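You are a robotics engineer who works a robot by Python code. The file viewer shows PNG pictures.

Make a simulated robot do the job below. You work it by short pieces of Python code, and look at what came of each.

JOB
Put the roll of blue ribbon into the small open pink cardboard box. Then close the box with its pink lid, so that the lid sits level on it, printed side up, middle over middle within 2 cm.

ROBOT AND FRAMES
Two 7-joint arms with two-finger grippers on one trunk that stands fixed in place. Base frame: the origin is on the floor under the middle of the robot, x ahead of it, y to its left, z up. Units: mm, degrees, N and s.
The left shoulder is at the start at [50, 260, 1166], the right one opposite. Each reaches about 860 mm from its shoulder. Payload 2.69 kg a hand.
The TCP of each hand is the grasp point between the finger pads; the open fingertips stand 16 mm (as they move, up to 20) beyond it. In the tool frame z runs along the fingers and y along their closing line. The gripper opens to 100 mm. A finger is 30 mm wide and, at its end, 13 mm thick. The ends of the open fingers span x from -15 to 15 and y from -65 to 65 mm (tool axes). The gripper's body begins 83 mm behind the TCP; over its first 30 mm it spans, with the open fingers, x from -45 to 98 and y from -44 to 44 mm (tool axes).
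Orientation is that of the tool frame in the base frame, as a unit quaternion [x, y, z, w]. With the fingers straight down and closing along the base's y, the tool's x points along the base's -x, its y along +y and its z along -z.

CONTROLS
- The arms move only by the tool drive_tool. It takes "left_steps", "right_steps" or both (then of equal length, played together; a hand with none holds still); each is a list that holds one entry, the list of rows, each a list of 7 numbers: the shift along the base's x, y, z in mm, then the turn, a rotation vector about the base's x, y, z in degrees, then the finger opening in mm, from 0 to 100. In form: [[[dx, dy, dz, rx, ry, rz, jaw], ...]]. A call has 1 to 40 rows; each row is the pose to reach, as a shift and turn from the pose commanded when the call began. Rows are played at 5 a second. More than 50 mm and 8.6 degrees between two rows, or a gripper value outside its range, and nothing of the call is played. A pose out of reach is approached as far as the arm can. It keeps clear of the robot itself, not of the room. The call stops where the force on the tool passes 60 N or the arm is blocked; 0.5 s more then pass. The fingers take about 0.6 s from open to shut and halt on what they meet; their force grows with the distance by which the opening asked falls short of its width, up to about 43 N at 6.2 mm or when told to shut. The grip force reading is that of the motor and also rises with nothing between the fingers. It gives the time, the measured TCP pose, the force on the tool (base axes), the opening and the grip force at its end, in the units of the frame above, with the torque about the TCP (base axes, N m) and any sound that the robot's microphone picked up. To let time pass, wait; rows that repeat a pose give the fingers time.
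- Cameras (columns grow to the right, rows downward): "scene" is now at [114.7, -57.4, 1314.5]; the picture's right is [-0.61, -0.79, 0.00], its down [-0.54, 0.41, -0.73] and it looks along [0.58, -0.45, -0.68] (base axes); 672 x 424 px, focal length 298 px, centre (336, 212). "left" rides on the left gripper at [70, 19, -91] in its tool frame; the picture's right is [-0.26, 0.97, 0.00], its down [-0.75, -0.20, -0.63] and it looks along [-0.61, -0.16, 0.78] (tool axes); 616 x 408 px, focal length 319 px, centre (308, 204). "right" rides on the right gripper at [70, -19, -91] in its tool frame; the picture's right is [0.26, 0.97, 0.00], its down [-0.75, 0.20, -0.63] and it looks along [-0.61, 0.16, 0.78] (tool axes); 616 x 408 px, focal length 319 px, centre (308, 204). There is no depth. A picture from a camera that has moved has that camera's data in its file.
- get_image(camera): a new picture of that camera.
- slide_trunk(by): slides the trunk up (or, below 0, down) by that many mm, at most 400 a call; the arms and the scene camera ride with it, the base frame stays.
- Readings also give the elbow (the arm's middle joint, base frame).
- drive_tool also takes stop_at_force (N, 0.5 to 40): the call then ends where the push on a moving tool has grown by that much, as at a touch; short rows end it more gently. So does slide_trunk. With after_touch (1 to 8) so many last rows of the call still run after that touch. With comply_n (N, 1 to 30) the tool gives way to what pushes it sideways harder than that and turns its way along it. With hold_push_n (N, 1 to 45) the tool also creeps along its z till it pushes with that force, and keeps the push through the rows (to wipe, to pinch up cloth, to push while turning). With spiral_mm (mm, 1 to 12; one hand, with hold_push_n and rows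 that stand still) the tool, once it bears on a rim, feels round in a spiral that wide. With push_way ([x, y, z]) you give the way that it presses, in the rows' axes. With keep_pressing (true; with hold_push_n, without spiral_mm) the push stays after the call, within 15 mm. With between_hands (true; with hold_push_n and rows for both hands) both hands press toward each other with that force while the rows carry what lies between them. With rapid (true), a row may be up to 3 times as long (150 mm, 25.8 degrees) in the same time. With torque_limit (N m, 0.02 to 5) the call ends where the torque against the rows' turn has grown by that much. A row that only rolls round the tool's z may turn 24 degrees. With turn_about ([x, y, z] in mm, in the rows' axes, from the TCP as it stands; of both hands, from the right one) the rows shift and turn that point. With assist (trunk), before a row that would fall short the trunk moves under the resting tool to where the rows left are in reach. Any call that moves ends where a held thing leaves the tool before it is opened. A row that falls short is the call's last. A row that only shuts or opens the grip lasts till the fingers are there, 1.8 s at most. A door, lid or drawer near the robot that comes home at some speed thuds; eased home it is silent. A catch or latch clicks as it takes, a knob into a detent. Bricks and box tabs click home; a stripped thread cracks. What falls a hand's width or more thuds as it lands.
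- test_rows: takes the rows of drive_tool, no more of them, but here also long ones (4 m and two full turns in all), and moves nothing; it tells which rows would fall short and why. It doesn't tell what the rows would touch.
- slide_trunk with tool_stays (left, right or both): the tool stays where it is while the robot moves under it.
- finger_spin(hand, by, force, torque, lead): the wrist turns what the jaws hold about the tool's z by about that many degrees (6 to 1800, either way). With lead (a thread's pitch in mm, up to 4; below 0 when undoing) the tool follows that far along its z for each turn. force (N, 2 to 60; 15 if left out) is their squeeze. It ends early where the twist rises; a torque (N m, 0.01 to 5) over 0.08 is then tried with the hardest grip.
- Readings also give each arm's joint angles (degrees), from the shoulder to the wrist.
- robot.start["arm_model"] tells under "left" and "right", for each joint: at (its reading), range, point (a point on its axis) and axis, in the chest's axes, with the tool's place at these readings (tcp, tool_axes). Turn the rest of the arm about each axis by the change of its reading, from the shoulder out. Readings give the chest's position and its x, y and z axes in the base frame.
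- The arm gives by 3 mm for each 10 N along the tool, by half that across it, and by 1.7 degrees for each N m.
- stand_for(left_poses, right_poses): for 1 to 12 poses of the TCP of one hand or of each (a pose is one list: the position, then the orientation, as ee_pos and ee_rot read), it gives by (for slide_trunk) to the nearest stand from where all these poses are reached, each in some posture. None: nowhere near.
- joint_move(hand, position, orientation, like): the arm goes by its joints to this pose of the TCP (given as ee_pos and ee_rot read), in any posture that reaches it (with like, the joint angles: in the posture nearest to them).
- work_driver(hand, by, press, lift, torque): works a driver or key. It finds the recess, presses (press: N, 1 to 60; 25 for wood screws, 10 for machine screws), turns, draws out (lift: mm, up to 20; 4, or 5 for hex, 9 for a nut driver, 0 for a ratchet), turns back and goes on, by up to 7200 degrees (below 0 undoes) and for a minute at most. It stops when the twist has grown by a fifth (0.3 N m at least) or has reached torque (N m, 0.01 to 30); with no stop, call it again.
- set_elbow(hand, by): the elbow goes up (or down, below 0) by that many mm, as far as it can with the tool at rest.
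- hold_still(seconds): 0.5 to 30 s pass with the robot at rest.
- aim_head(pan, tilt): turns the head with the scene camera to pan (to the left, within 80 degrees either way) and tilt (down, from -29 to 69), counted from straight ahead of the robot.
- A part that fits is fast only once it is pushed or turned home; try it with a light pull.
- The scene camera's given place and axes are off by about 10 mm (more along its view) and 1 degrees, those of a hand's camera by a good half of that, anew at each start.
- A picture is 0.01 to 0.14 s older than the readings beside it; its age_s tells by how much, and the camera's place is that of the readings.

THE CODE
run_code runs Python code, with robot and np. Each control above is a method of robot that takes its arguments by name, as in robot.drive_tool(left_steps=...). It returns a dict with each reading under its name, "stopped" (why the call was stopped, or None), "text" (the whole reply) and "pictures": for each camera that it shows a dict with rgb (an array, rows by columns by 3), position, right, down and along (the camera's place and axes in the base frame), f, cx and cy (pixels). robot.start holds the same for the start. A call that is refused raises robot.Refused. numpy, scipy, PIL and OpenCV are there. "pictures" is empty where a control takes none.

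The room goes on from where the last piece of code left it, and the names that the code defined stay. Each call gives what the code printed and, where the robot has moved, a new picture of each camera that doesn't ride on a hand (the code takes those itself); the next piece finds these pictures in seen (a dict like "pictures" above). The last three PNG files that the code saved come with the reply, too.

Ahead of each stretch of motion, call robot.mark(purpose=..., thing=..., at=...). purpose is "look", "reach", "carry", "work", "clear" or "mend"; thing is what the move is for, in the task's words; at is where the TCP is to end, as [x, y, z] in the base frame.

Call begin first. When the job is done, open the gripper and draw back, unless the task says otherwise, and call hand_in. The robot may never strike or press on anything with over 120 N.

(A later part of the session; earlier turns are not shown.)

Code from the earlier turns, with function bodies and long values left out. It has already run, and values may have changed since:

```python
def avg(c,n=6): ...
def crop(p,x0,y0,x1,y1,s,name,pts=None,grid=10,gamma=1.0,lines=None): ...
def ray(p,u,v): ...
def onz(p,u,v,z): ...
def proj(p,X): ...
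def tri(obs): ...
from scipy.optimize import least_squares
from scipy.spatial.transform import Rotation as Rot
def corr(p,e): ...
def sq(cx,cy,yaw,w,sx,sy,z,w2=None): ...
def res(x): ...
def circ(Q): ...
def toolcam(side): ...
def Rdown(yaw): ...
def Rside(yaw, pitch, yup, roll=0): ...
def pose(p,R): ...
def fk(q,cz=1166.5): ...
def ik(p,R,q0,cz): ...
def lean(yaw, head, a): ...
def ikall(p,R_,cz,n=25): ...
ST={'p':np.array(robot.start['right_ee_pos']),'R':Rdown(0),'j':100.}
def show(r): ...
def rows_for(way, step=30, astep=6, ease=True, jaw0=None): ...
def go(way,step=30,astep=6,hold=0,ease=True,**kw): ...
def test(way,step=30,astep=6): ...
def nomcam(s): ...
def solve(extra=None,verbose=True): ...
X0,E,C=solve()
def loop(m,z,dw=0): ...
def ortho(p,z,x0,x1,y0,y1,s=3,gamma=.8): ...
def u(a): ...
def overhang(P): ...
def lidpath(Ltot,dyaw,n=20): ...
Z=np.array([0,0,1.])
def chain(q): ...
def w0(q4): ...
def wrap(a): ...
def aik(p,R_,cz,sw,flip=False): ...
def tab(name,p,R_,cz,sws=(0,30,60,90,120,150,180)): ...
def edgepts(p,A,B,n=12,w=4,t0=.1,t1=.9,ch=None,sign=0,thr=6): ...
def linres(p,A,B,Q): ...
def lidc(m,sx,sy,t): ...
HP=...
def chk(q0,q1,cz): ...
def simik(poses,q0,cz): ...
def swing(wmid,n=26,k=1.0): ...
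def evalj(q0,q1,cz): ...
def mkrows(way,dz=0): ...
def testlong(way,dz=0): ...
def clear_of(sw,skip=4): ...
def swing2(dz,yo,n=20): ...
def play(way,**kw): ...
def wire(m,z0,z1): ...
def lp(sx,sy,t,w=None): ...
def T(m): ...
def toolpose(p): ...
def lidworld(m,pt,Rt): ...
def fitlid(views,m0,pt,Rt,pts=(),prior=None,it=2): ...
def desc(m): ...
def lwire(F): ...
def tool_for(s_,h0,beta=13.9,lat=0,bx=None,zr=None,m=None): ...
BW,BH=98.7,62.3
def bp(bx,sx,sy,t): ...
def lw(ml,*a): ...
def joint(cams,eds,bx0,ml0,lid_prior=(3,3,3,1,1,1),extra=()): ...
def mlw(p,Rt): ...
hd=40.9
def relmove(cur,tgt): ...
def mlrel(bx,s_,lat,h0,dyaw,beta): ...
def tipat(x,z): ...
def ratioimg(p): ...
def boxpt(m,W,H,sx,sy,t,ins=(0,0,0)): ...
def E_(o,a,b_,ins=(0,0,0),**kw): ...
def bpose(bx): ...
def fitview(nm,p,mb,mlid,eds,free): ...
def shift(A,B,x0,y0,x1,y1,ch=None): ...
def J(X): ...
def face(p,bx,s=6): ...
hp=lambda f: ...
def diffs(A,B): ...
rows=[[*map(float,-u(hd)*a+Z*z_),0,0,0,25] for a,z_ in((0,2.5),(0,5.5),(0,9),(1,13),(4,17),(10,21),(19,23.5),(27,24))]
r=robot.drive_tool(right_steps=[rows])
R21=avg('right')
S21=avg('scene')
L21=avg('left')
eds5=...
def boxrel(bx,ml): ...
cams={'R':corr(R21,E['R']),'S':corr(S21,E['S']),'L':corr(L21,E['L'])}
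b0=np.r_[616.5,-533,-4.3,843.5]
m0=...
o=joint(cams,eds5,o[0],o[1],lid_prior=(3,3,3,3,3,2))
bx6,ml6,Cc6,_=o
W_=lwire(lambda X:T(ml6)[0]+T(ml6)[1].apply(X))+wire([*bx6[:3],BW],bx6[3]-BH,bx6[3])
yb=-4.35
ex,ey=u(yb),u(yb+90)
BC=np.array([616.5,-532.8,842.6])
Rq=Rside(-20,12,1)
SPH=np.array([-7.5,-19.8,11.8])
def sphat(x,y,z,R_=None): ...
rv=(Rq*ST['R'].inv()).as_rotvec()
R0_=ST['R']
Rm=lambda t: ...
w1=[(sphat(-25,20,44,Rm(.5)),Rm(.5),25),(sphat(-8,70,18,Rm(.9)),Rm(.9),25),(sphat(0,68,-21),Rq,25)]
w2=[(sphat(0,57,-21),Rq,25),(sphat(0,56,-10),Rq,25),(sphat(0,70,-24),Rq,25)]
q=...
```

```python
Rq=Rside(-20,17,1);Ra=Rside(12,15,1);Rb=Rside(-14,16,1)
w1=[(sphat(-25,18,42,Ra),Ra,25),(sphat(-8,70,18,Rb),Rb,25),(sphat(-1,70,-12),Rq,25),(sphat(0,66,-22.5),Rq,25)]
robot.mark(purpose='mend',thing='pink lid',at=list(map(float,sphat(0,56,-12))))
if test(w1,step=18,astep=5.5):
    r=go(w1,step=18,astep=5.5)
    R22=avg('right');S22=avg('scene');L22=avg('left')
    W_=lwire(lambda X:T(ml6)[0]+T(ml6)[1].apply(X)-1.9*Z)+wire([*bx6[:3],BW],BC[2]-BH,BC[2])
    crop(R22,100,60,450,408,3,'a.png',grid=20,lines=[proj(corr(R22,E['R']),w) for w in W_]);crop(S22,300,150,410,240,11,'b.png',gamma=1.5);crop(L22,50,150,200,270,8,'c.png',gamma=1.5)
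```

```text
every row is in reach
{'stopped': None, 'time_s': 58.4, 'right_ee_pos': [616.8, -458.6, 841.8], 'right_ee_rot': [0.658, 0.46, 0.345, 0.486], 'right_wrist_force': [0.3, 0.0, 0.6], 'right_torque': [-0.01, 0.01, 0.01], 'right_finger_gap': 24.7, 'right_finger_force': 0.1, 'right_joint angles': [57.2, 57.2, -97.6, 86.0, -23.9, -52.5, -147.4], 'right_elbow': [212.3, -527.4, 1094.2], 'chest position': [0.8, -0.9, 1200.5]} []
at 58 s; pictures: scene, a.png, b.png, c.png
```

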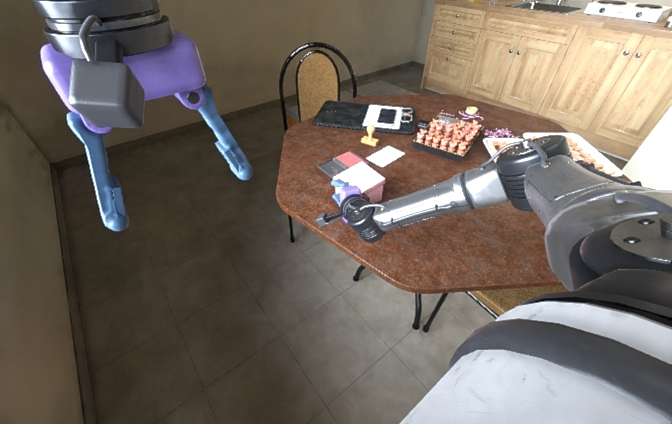

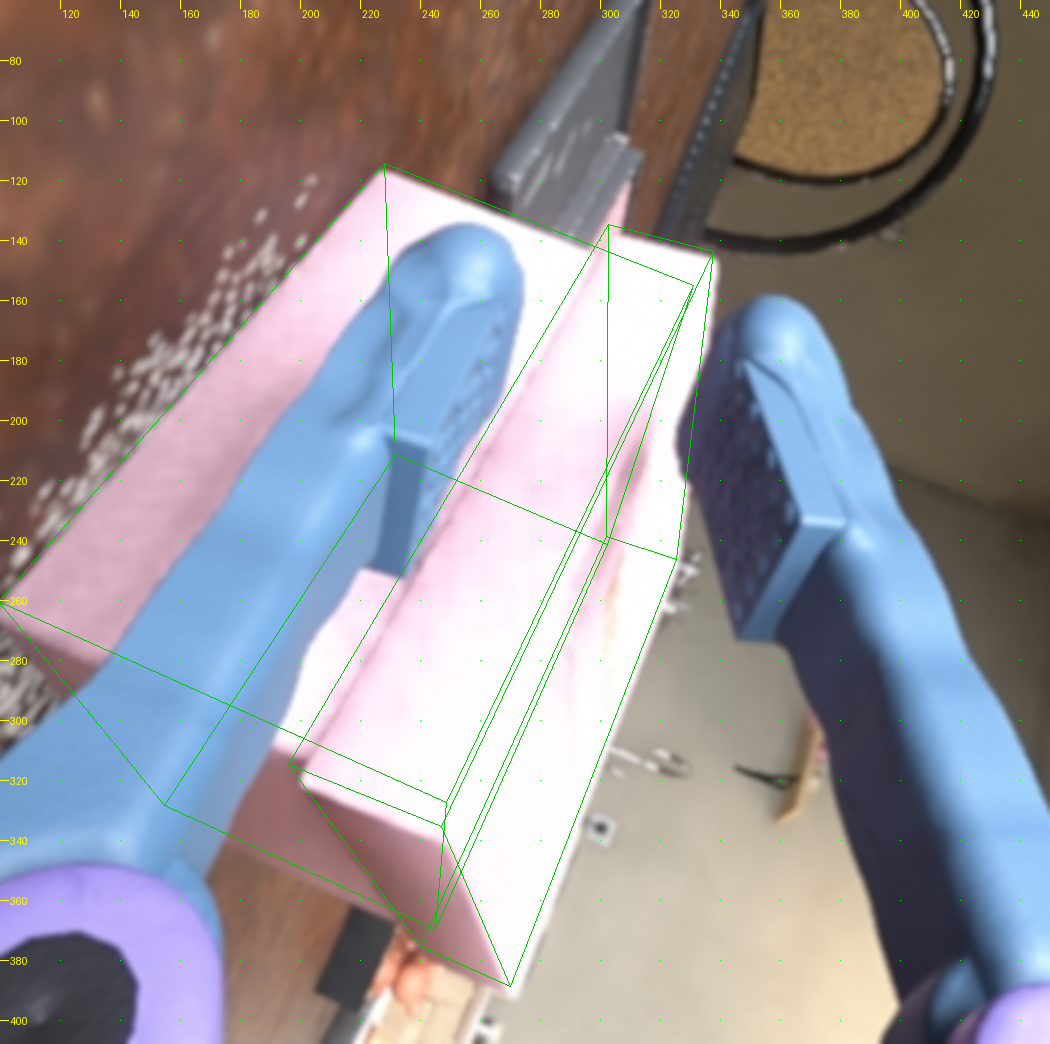

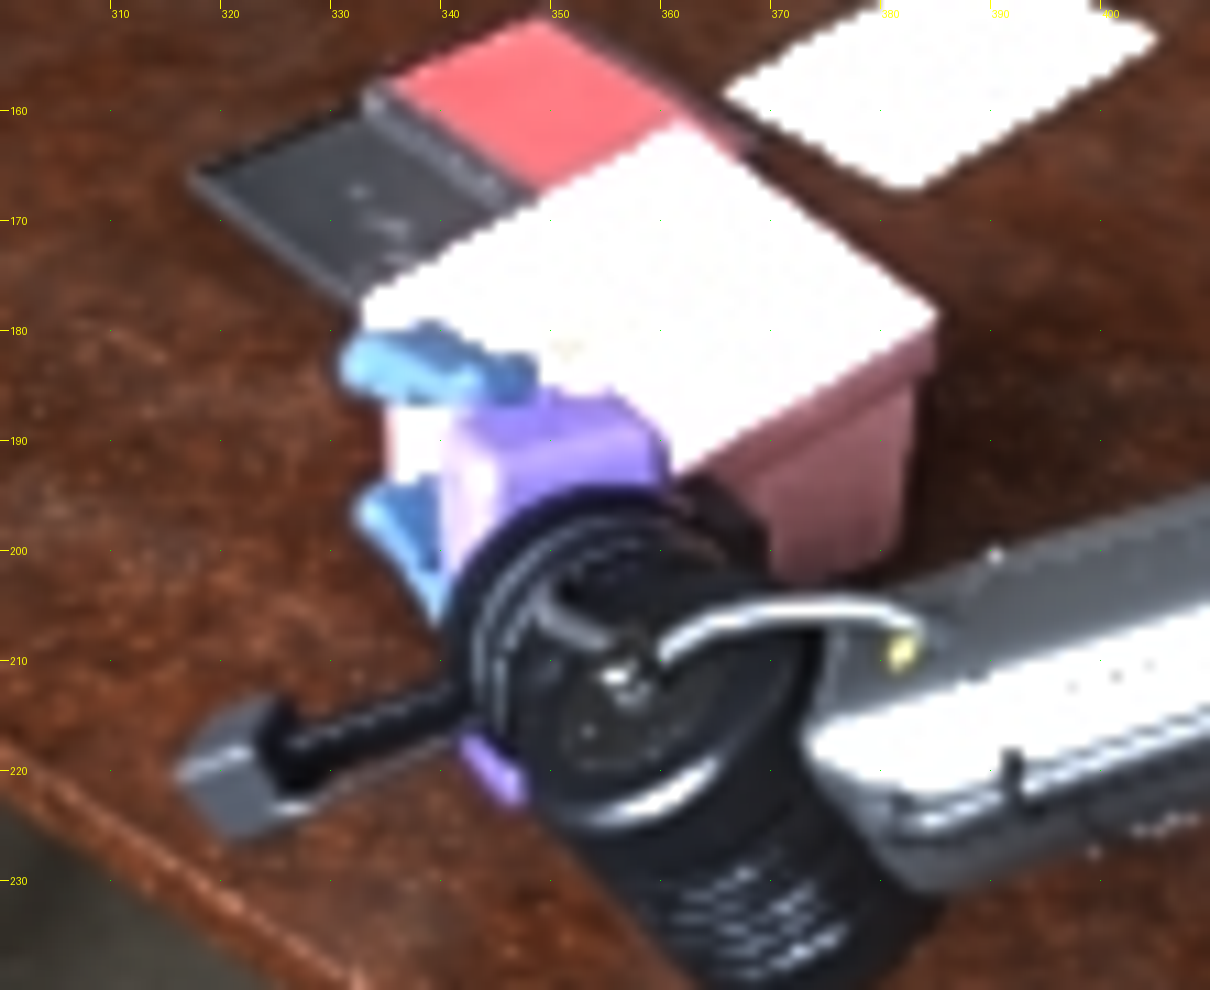

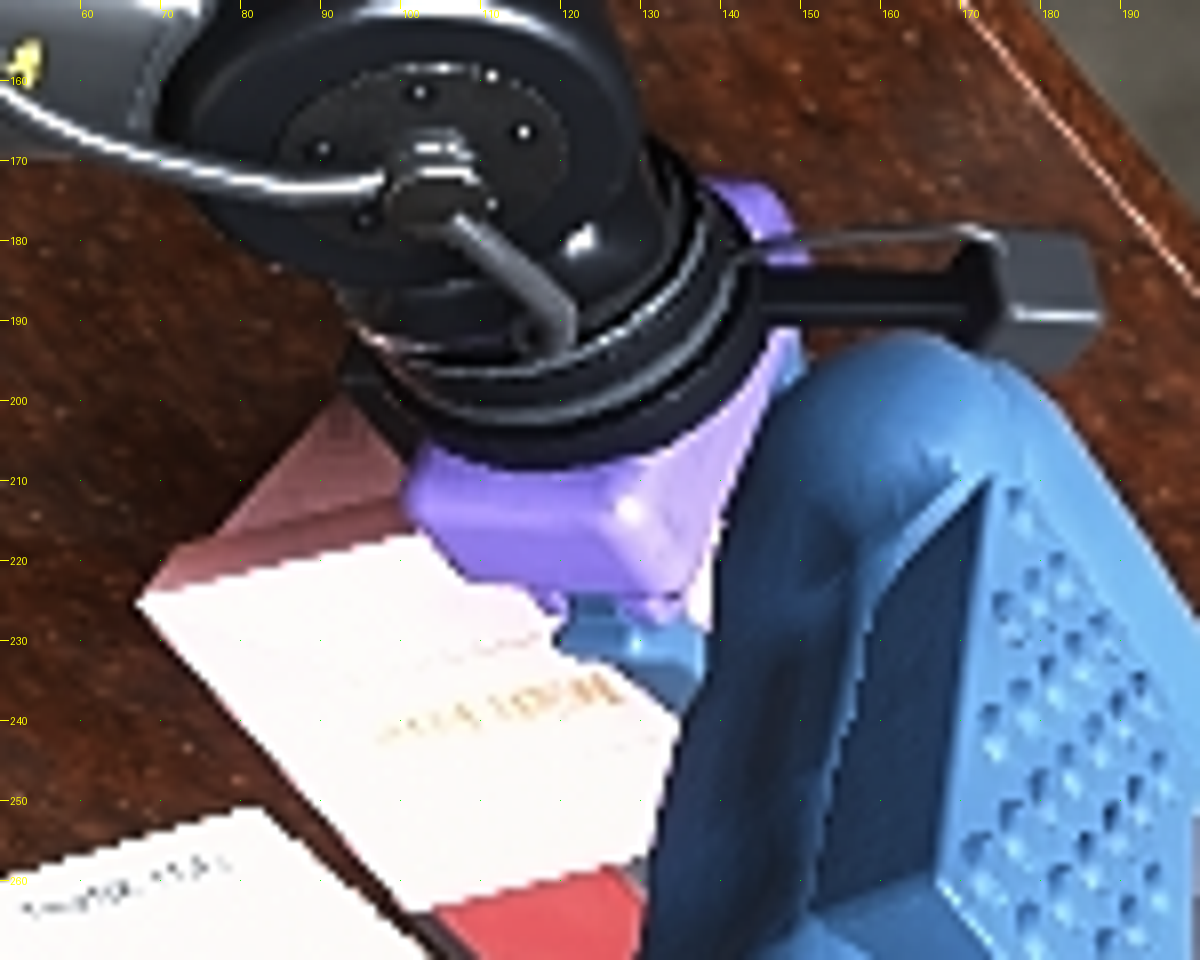

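```python
Rc=corr(R22,E['R']);p22,Rt22=toolpose(R22)
pts=[((-.987,.987,0),(200,321)),((-.98,.98,.97),(247,340)),((.98,.98,.97),(339,147)),((-.98,-.98,.97),(272,392))]
s=least_squares(lambda d:np.r_[np.concatenate([proj(Rc,lw(ml6,*a)+d)-q for a,q in pts]),proj(Rc,bp(bx6,.99,.99,0)+d)-[227,115.5],d/10],np.zeros(3));d=s.x;print(d,s.fun)
p22=R22['position']-Rt22.apply([70,-18.8,-91])
edge=lw(ml6,0,1,0)+d;sp=p22+Rt22.apply(SPH);print('sphere rel. edge',(sp-edge)@ex,(sp-edge)@ey,(sp-edge)[2])
for a in((-1,1,0),(-1,1,1)): print('lid corner in tool axes, after 11 mm in',Rt22.inv().apply(lw(ml6,*a)+d-(p22-ey*11)))
crop(R22,190,110,360,330,5,'a.png',grid=20,gamma=2.5,pts=[proj(Rc,sp),proj(Rc,p22+Rt22.apply(SPH*[-1,1,1]))],lines=[proj(Rc,w) for w in lwire(lambda X:T(ml6)[0]+T(ml6)[1].apply(X)+d)])
```

```text
[-2.34  2.66 -0.09] [-2.28 -0.56  1.98  0.46 -0.13  0.16 -0.98 -0.47  1.44  0.41 -0.23  0.27 -0.01]
sphere rel. edge -0.13021296373454386 12.430094588478108 -5.959458655384424
lid corner in tool axes, after 11 mm in [-22.99 -28.62 -38.24]
lid corner in tool axes, after 11 mm in [-19.79 -10.   -44.78]
at 58 s; pictures: a.png
```

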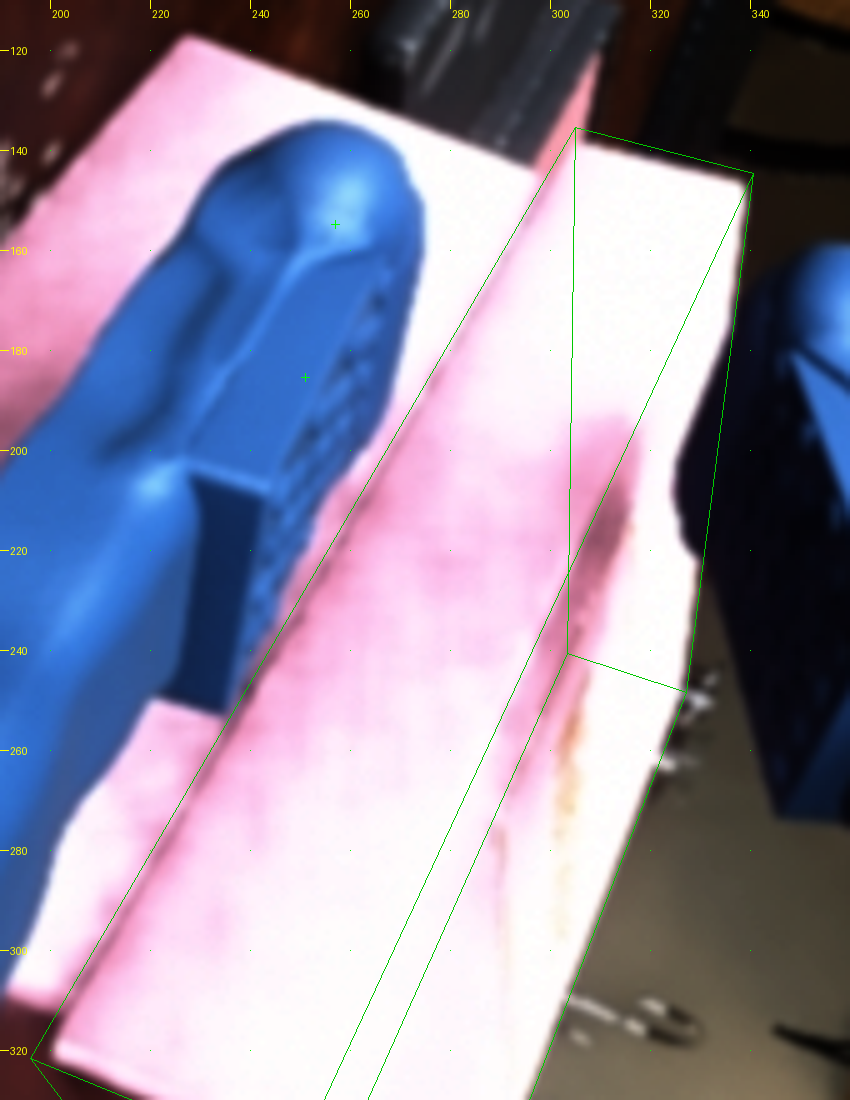

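```python
pq=ST['p'].copy()
w=[(pq-ey*7+2.3*Z,Rq,25),(pq-ey*9+6*Z,Rq,25),(pq-ey*10.7+12.5*Z,Rq,25)]
robot.mark(purpose='mend',thing='pink lid',at=list(map(float,w[-1][0])))
r=go(w,step=2,stop_at_force=5)
R23=avg('right');S23=avg('scene');L23=avg('left')
crop(R23,100,60,450,408,3,'a.png',grid=20,gamma=1.5);crop(S23,300,150,410,240,11,'b.png',gamma=1.5);crop(L23,50,150,200,270,8,'c.png',gamma=1.5)
```

```text
{'stopped': None, 'time_s': 61.0, 'right_ee_pos': [616.2, -469.2, 855.3], 'right_ee_rot': [0.658, 0.461, 0.344, 0.487], 'right_wrist_force': [-0.1, 0.4, 0.0], 'right_torque': [0.0, -0.01, -0.06], 'right_finger_gap': 24.7, 'right_finger_force': 0.0, 'right_joint angles': [58.3, 59.3, -97.3, 87.2, -23.0, -51.1, -148.5], 'right_elbow': [203.6, -537.5, 1102.0], 'chest position': [0.8, -0.8, 1200.5]} []
at 61 s; pictures: scene, a.png, b.png, c.png
```

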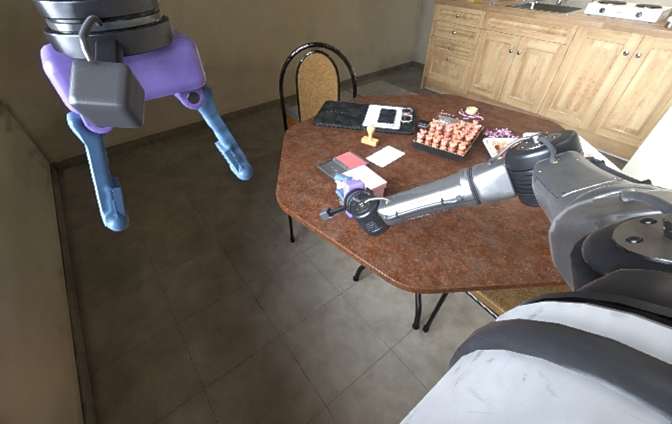

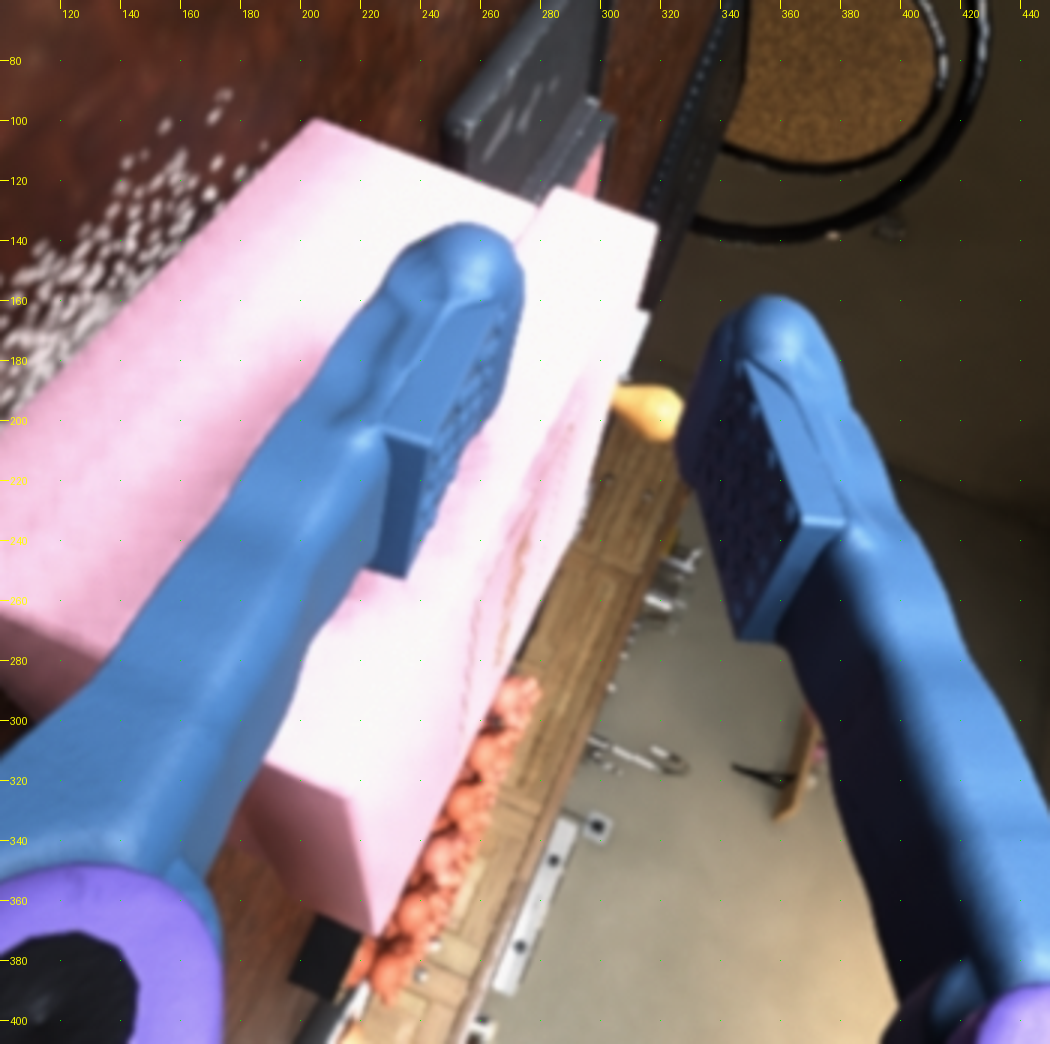

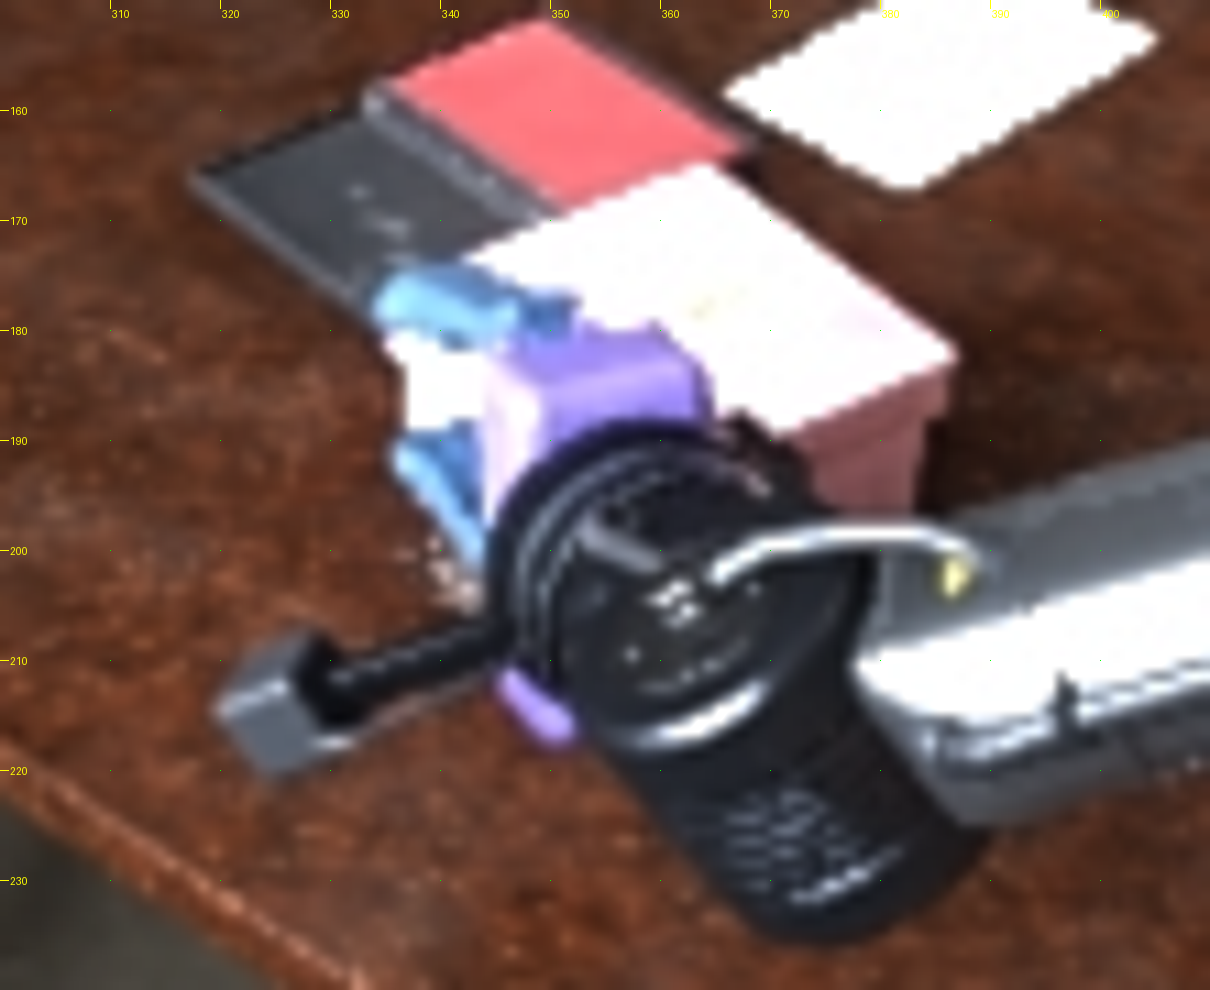

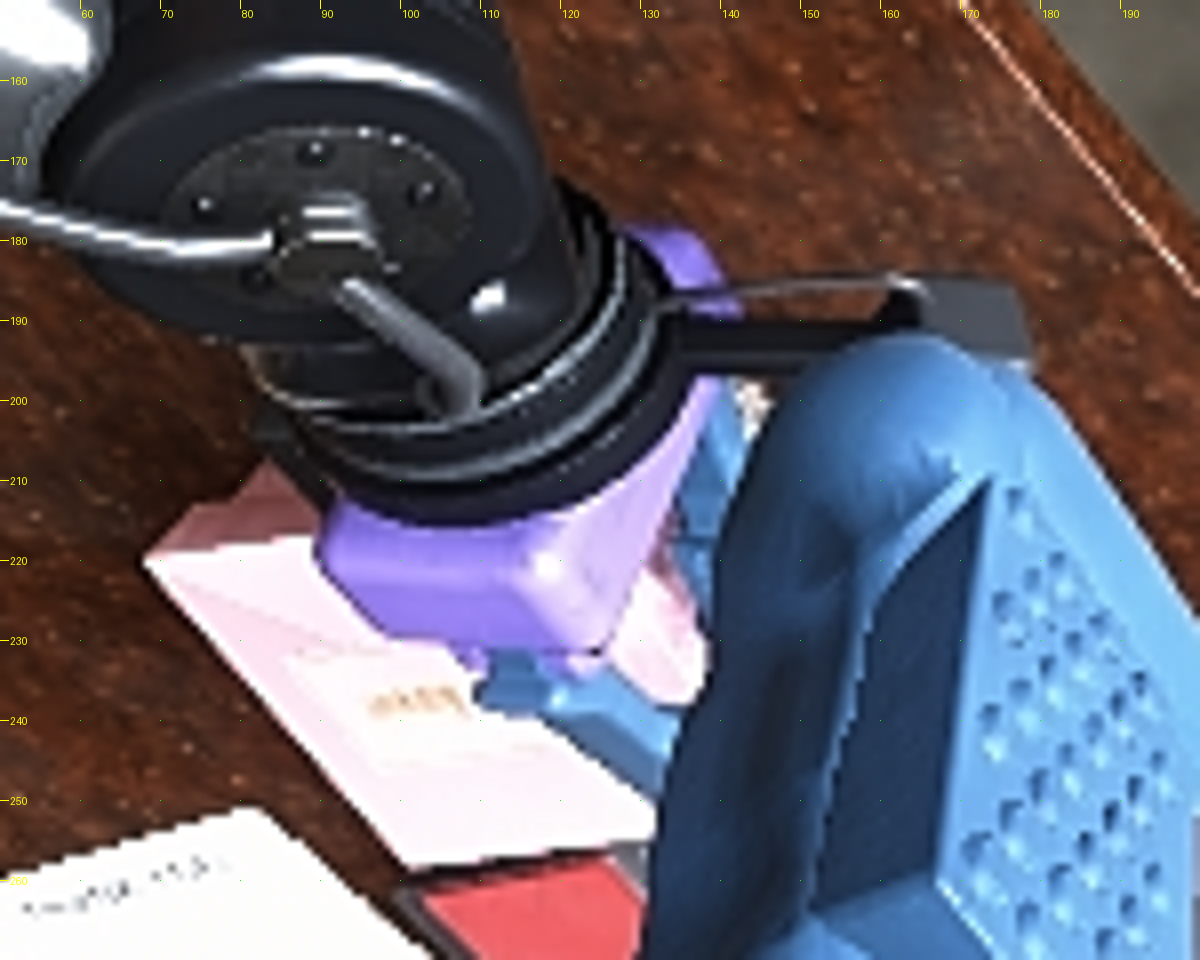

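```python
pq=ST['p'].copy()
w=[(pq+ey*8-2*Z,Rq,25),(pq+ey*22-ex*12+12*Z,Rq,25),(pq+ey*28-ex*35+62*Z,Rq,25)]
robot.mark(purpose='clear',thing='pink lid',at=list(map(float,w[-1][0])))
if test(w,step=10):
    r=go(w,step=10)
R24=avg('right');S24=avg('scene');L24=avg('left')
crop(R24,0,0,450,408,3,'a.png',grid=20,gamma=1.5);crop(S24,300,140,410,230,11,'b.png',gamma=1.5);crop(L24,30,150,200,290,7,'c.png',gamma=1.5)
```

```text
every row is in reach
{'stopped': None, 'time_s': 63.3, 'right_ee_pos': [585.2, -439.4, 917.0], 'right_ee_rot': [0.658, 0.461, 0.344, 0.487], 'right_wrist_force': [-0.5, -0.1, 0.3], 'right_torque': [0.0, -0.03, 0.02], 'right_finger_gap': 24.7, 'right_finger_force': 0.0, 'right_joint angles': [61.9, 66.2, -95.8, 104.3, -16.2, -59.0, -158.0], 'right_elbow': [181.4, -552.5, 1130.3], 'chest position': [0.7, -0.8, 1200.5]} []
at 63 s; pictures: scene, a.png, b.png, c.png
```

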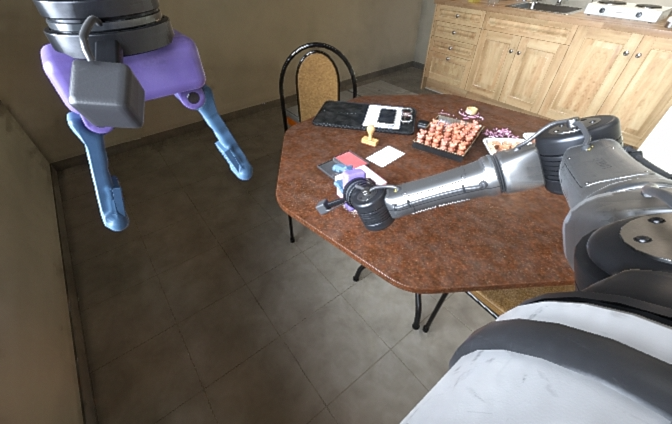

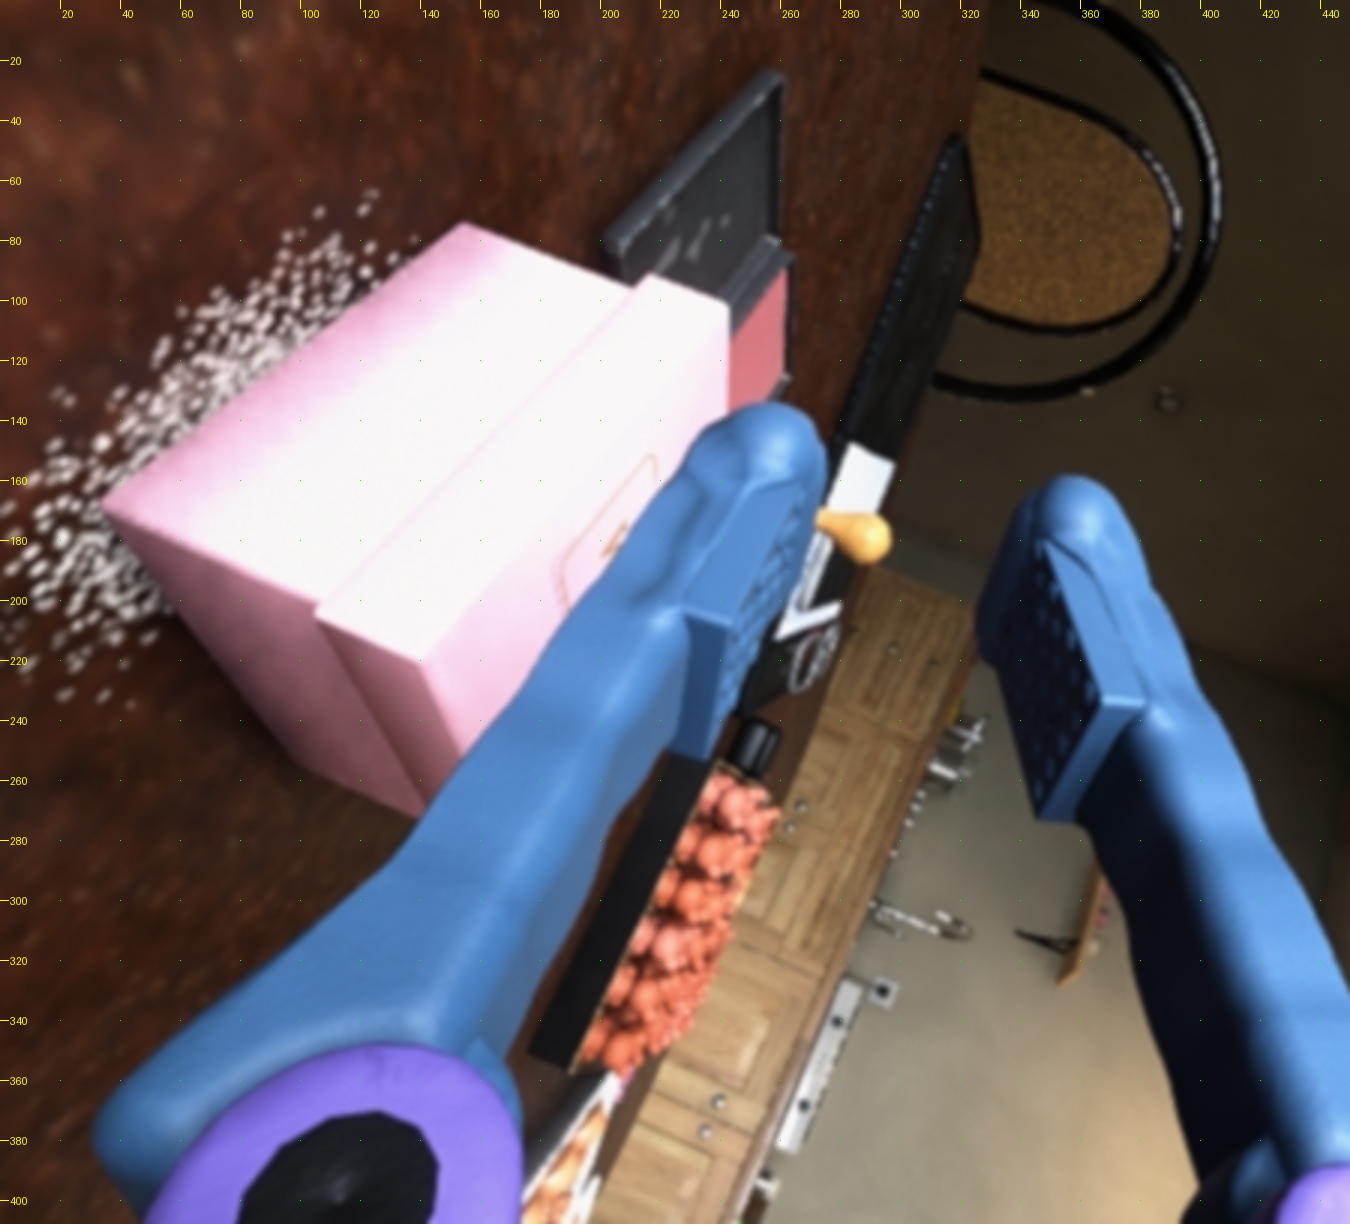

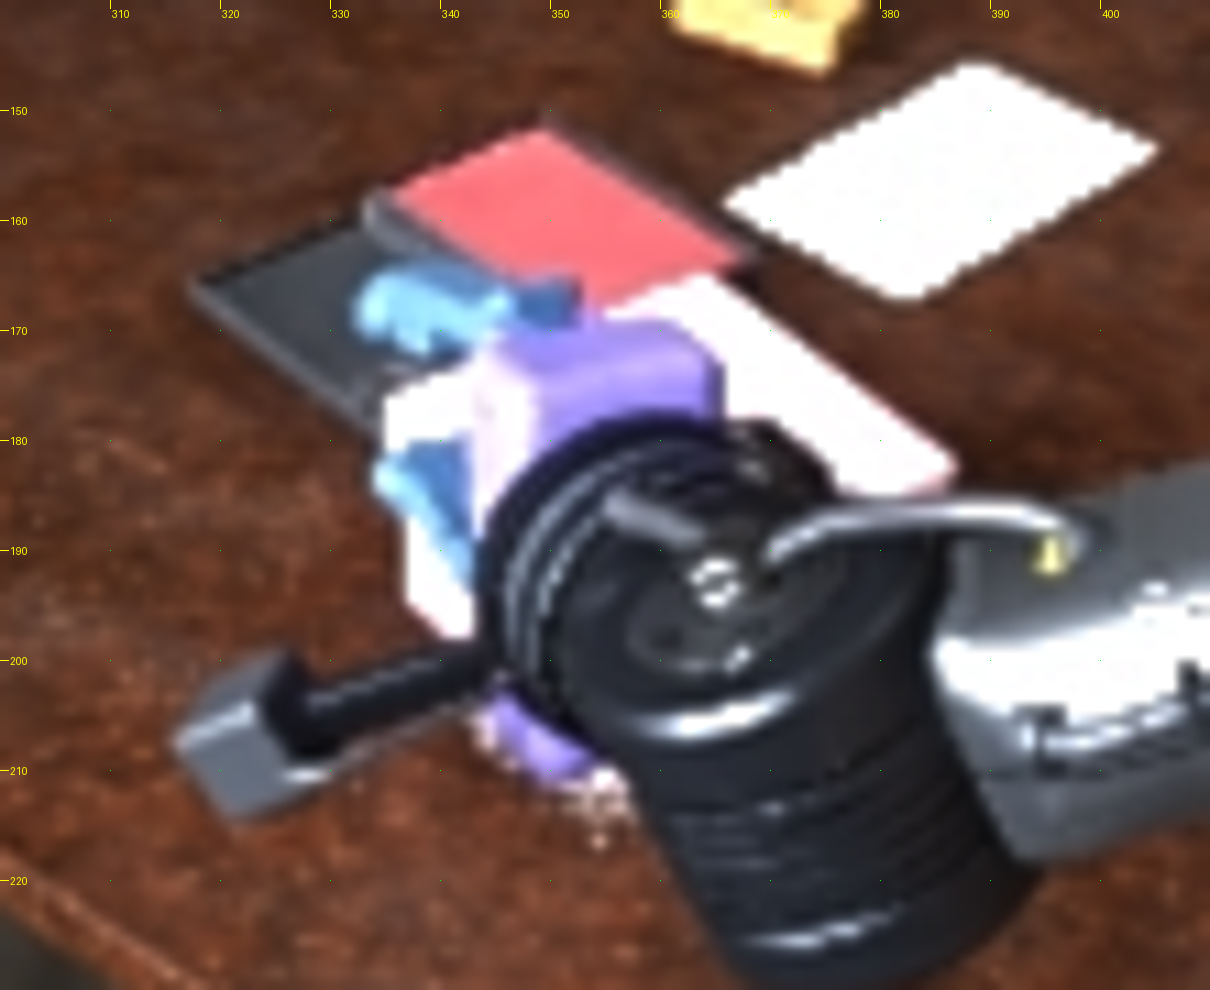

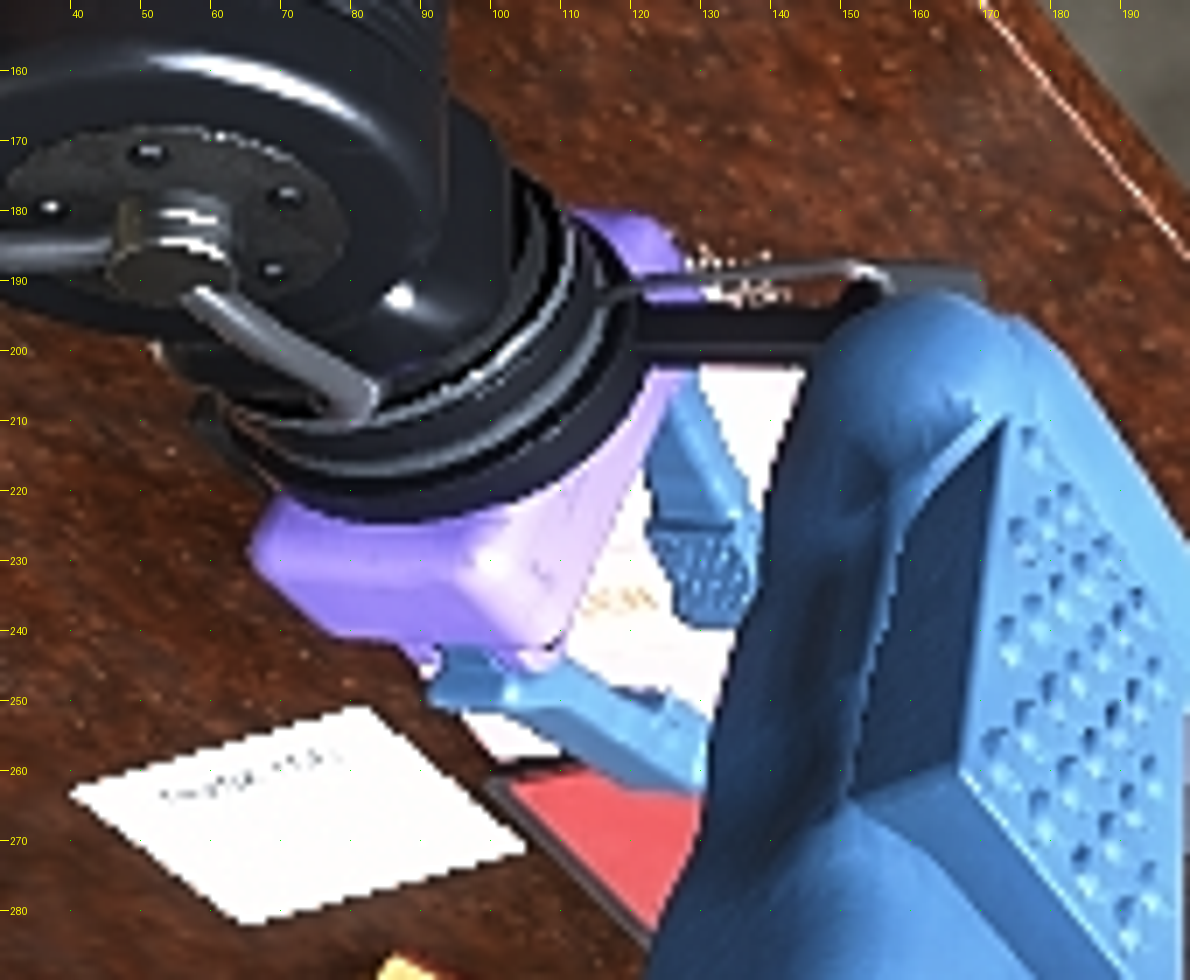

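```python
Rc=corr(R24,E['R']);Sc=corr(S24,E['S'])
PB=[(Rc,(.99,.99,0),(155,73.7)),(Rc,(-.99,.99,0),(33.5,168)),(Rc,(-.99,-.99,0),(99.5,254)),(Sc,(.99,.99,0),(337,194.8))]
PL=[(Rc,(.987,.987,0),(216.5,91)),(Rc,(.98,.98,.97),(243,102)),(Rc,(-.987,.987,0),(105,203.5)),(Rc,(-.98,.98,.97),(138,219.5)),(Sc,(.98,-.98,.97),(364,165)),(Sc,(-.98,-.98,.97),(386.8,182.3)),(Sc,(.98,.98,.97),(335.2,176.3))]
def res(x):
    bx,ml=x[:4],x[4:10];o=lambda p:x[10:13] if p is Sc else 0
    return np.concatenate([proj(p,bp(bx,*a)+o(p))-q for p,a,q in PB]+[proj(p,lw(ml,*a)+o(p))-q for p,a,q in PL]+[linres(Rc,lw(ml,-1,1,0),lw(ml,-1,-1,0),np.array([[140,267.]])),x[10:13]/3])
s=least_squares(res,np.r_[616,-538,-4,843,616,-538,825,0,0,-4,0,0,0]);print(s.fun.std(),s.x[:4]);boxrel(s.x[:4],s.x[4:10])
Rw=Rside(-20,17,1)
for tgt in([470,-470,985],[480,-560,990],[450,-590,980]):
    test([(ST['p']+[-35,0,35],Rq,60),(tgt,Rw,100)],step=28)
```

```text
0.5648671377637071 [ 614.59 -536.8    -4.54  844.78]
lid in box axes: centre [  0.33  -0.38 -17.41] rot [ 0.38 -0.61  0.6 ]
[[-52.   -53.83 -18.32]
 [ 53.79 -52.72 -17.19]
 [ 52.67  53.07 -16.5 ]
 [-53.12  51.96 -17.63]]
every row is in reach
every row is in reach
every row is in reach
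at 63 s; pictures: scene
```

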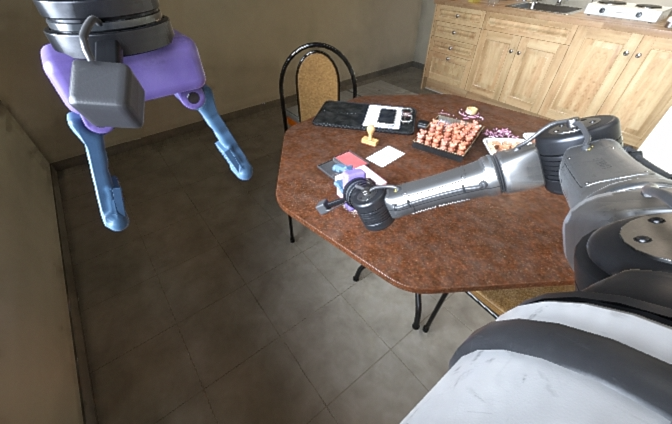

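```python
tgt=[485,-545,990]
robot.mark(purpose='clear',thing='pink lid',at=tgt)
w=[(ST['p']+[-35,-15,38],Rq,55),(tgt,Rq,100)]
if test(w,step=28): r=go(w,step=28)
S25=avg('scene');L25=avg('left')
cams={'S':corr(S25,E['S']),'L':corr(L25,E['L'])}
b0=np.r_[615,-537,-4.4,843]
o=joint(cams,[e for e in eds5 if e[0]!='R'],b0,mlrel(b0,0,0,-17,0,0),lid_prior=(3,3,3,2,2,2));boxrel(o[0],o[1])
crop(S25,270,80,650,310,3,'a.png',grid=0);crop(L25,30,170,190,290,7,'b.png',gamma=1.5,grid=0)
```

```text
every row is in reach
{'stopped': None, 'time_s': 65.2, 'right_ee_pos': [482.2, -545.8, 990.3], 'right_ee_rot': [0.658, 0.463, 0.342, 0.485], 'right_wrist_force': [-0.2, 0.7, 1.1], 'right_torque': [-0.01, 0.01, -0.02], 'right_finger_gap': 99.6, 'right_finger_force': 0.0, 'right_joint angles': [62.5, 95.4, -93.4, 119.2, -17.7, -44.3, -157.1], 'right_elbow': [37.6, -587.8, 1205.7], 'chest position': [0.8, -0.8, 1200.5]} []
cost 13.7 box [ 616.19 -537.82   -4.29  843.1 ] bias {'S': np.float64(0.3917158071344415), 'L': np.float64(0.36834709842217356)}
s,lat,h0,dyaw,beta,roll [  0.04   2.33 -16.66   0.09  -0.18  -0.29] sd [0.27 1.31 1.21 0.29 0.47 0.46]
lid in box axes: centre [ -1.62   1.67 -16.66] rot [-0.08 -0.33  0.09]
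[[-54.43 -51.31 -16.89]
 [ 51.36 -51.14 -16.28]
 [ 51.2   54.66 -16.42]
 [-54.6   54.49 -17.04]]
at 65 s; pictures: scene, a.png, b.png
```

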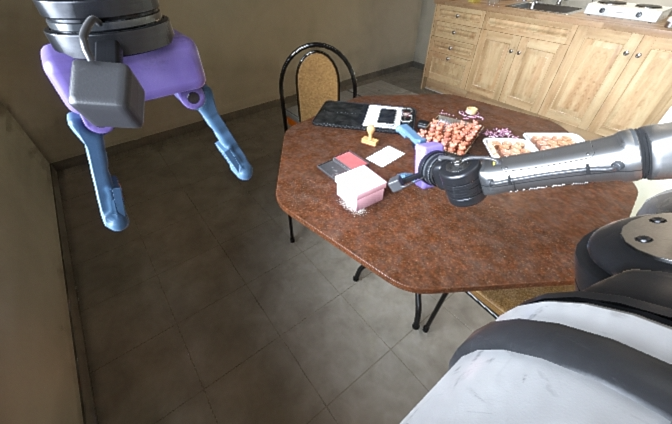

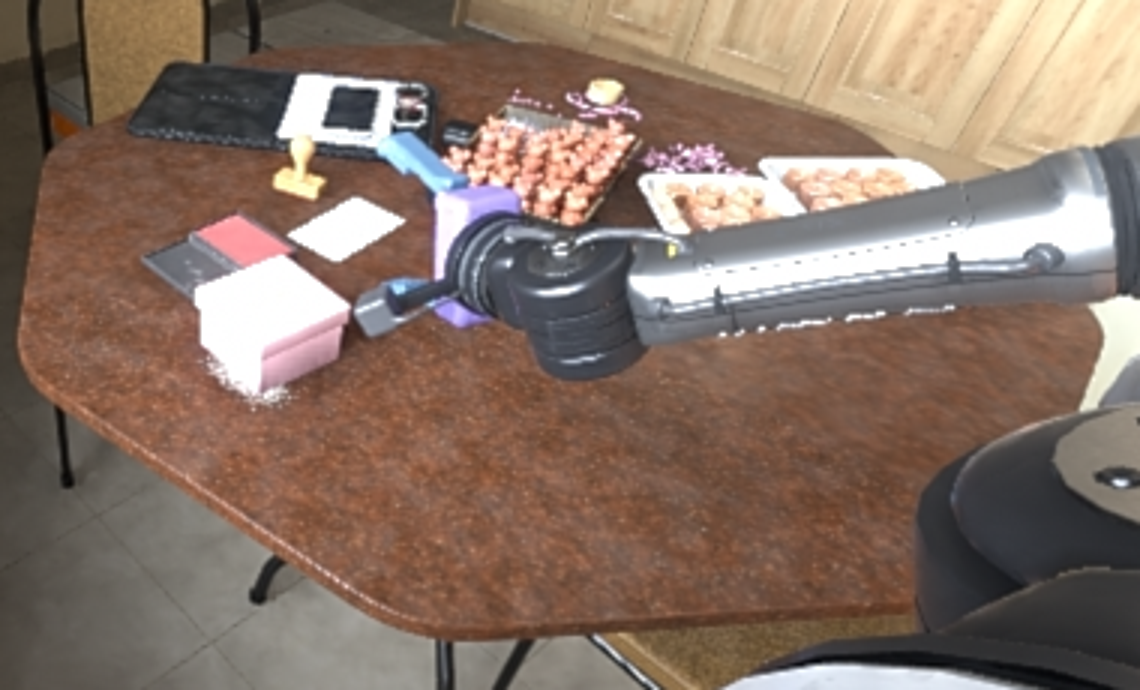

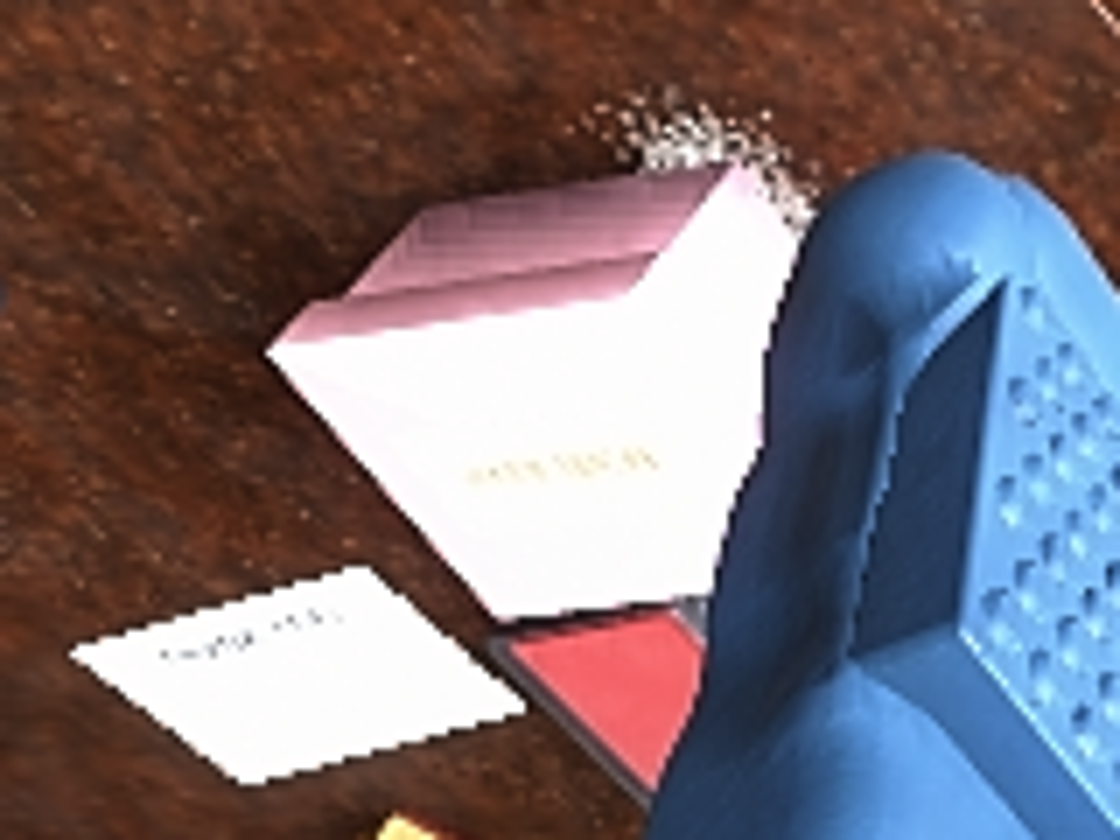

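Request:
hand_in()

```text
Handed in.
```

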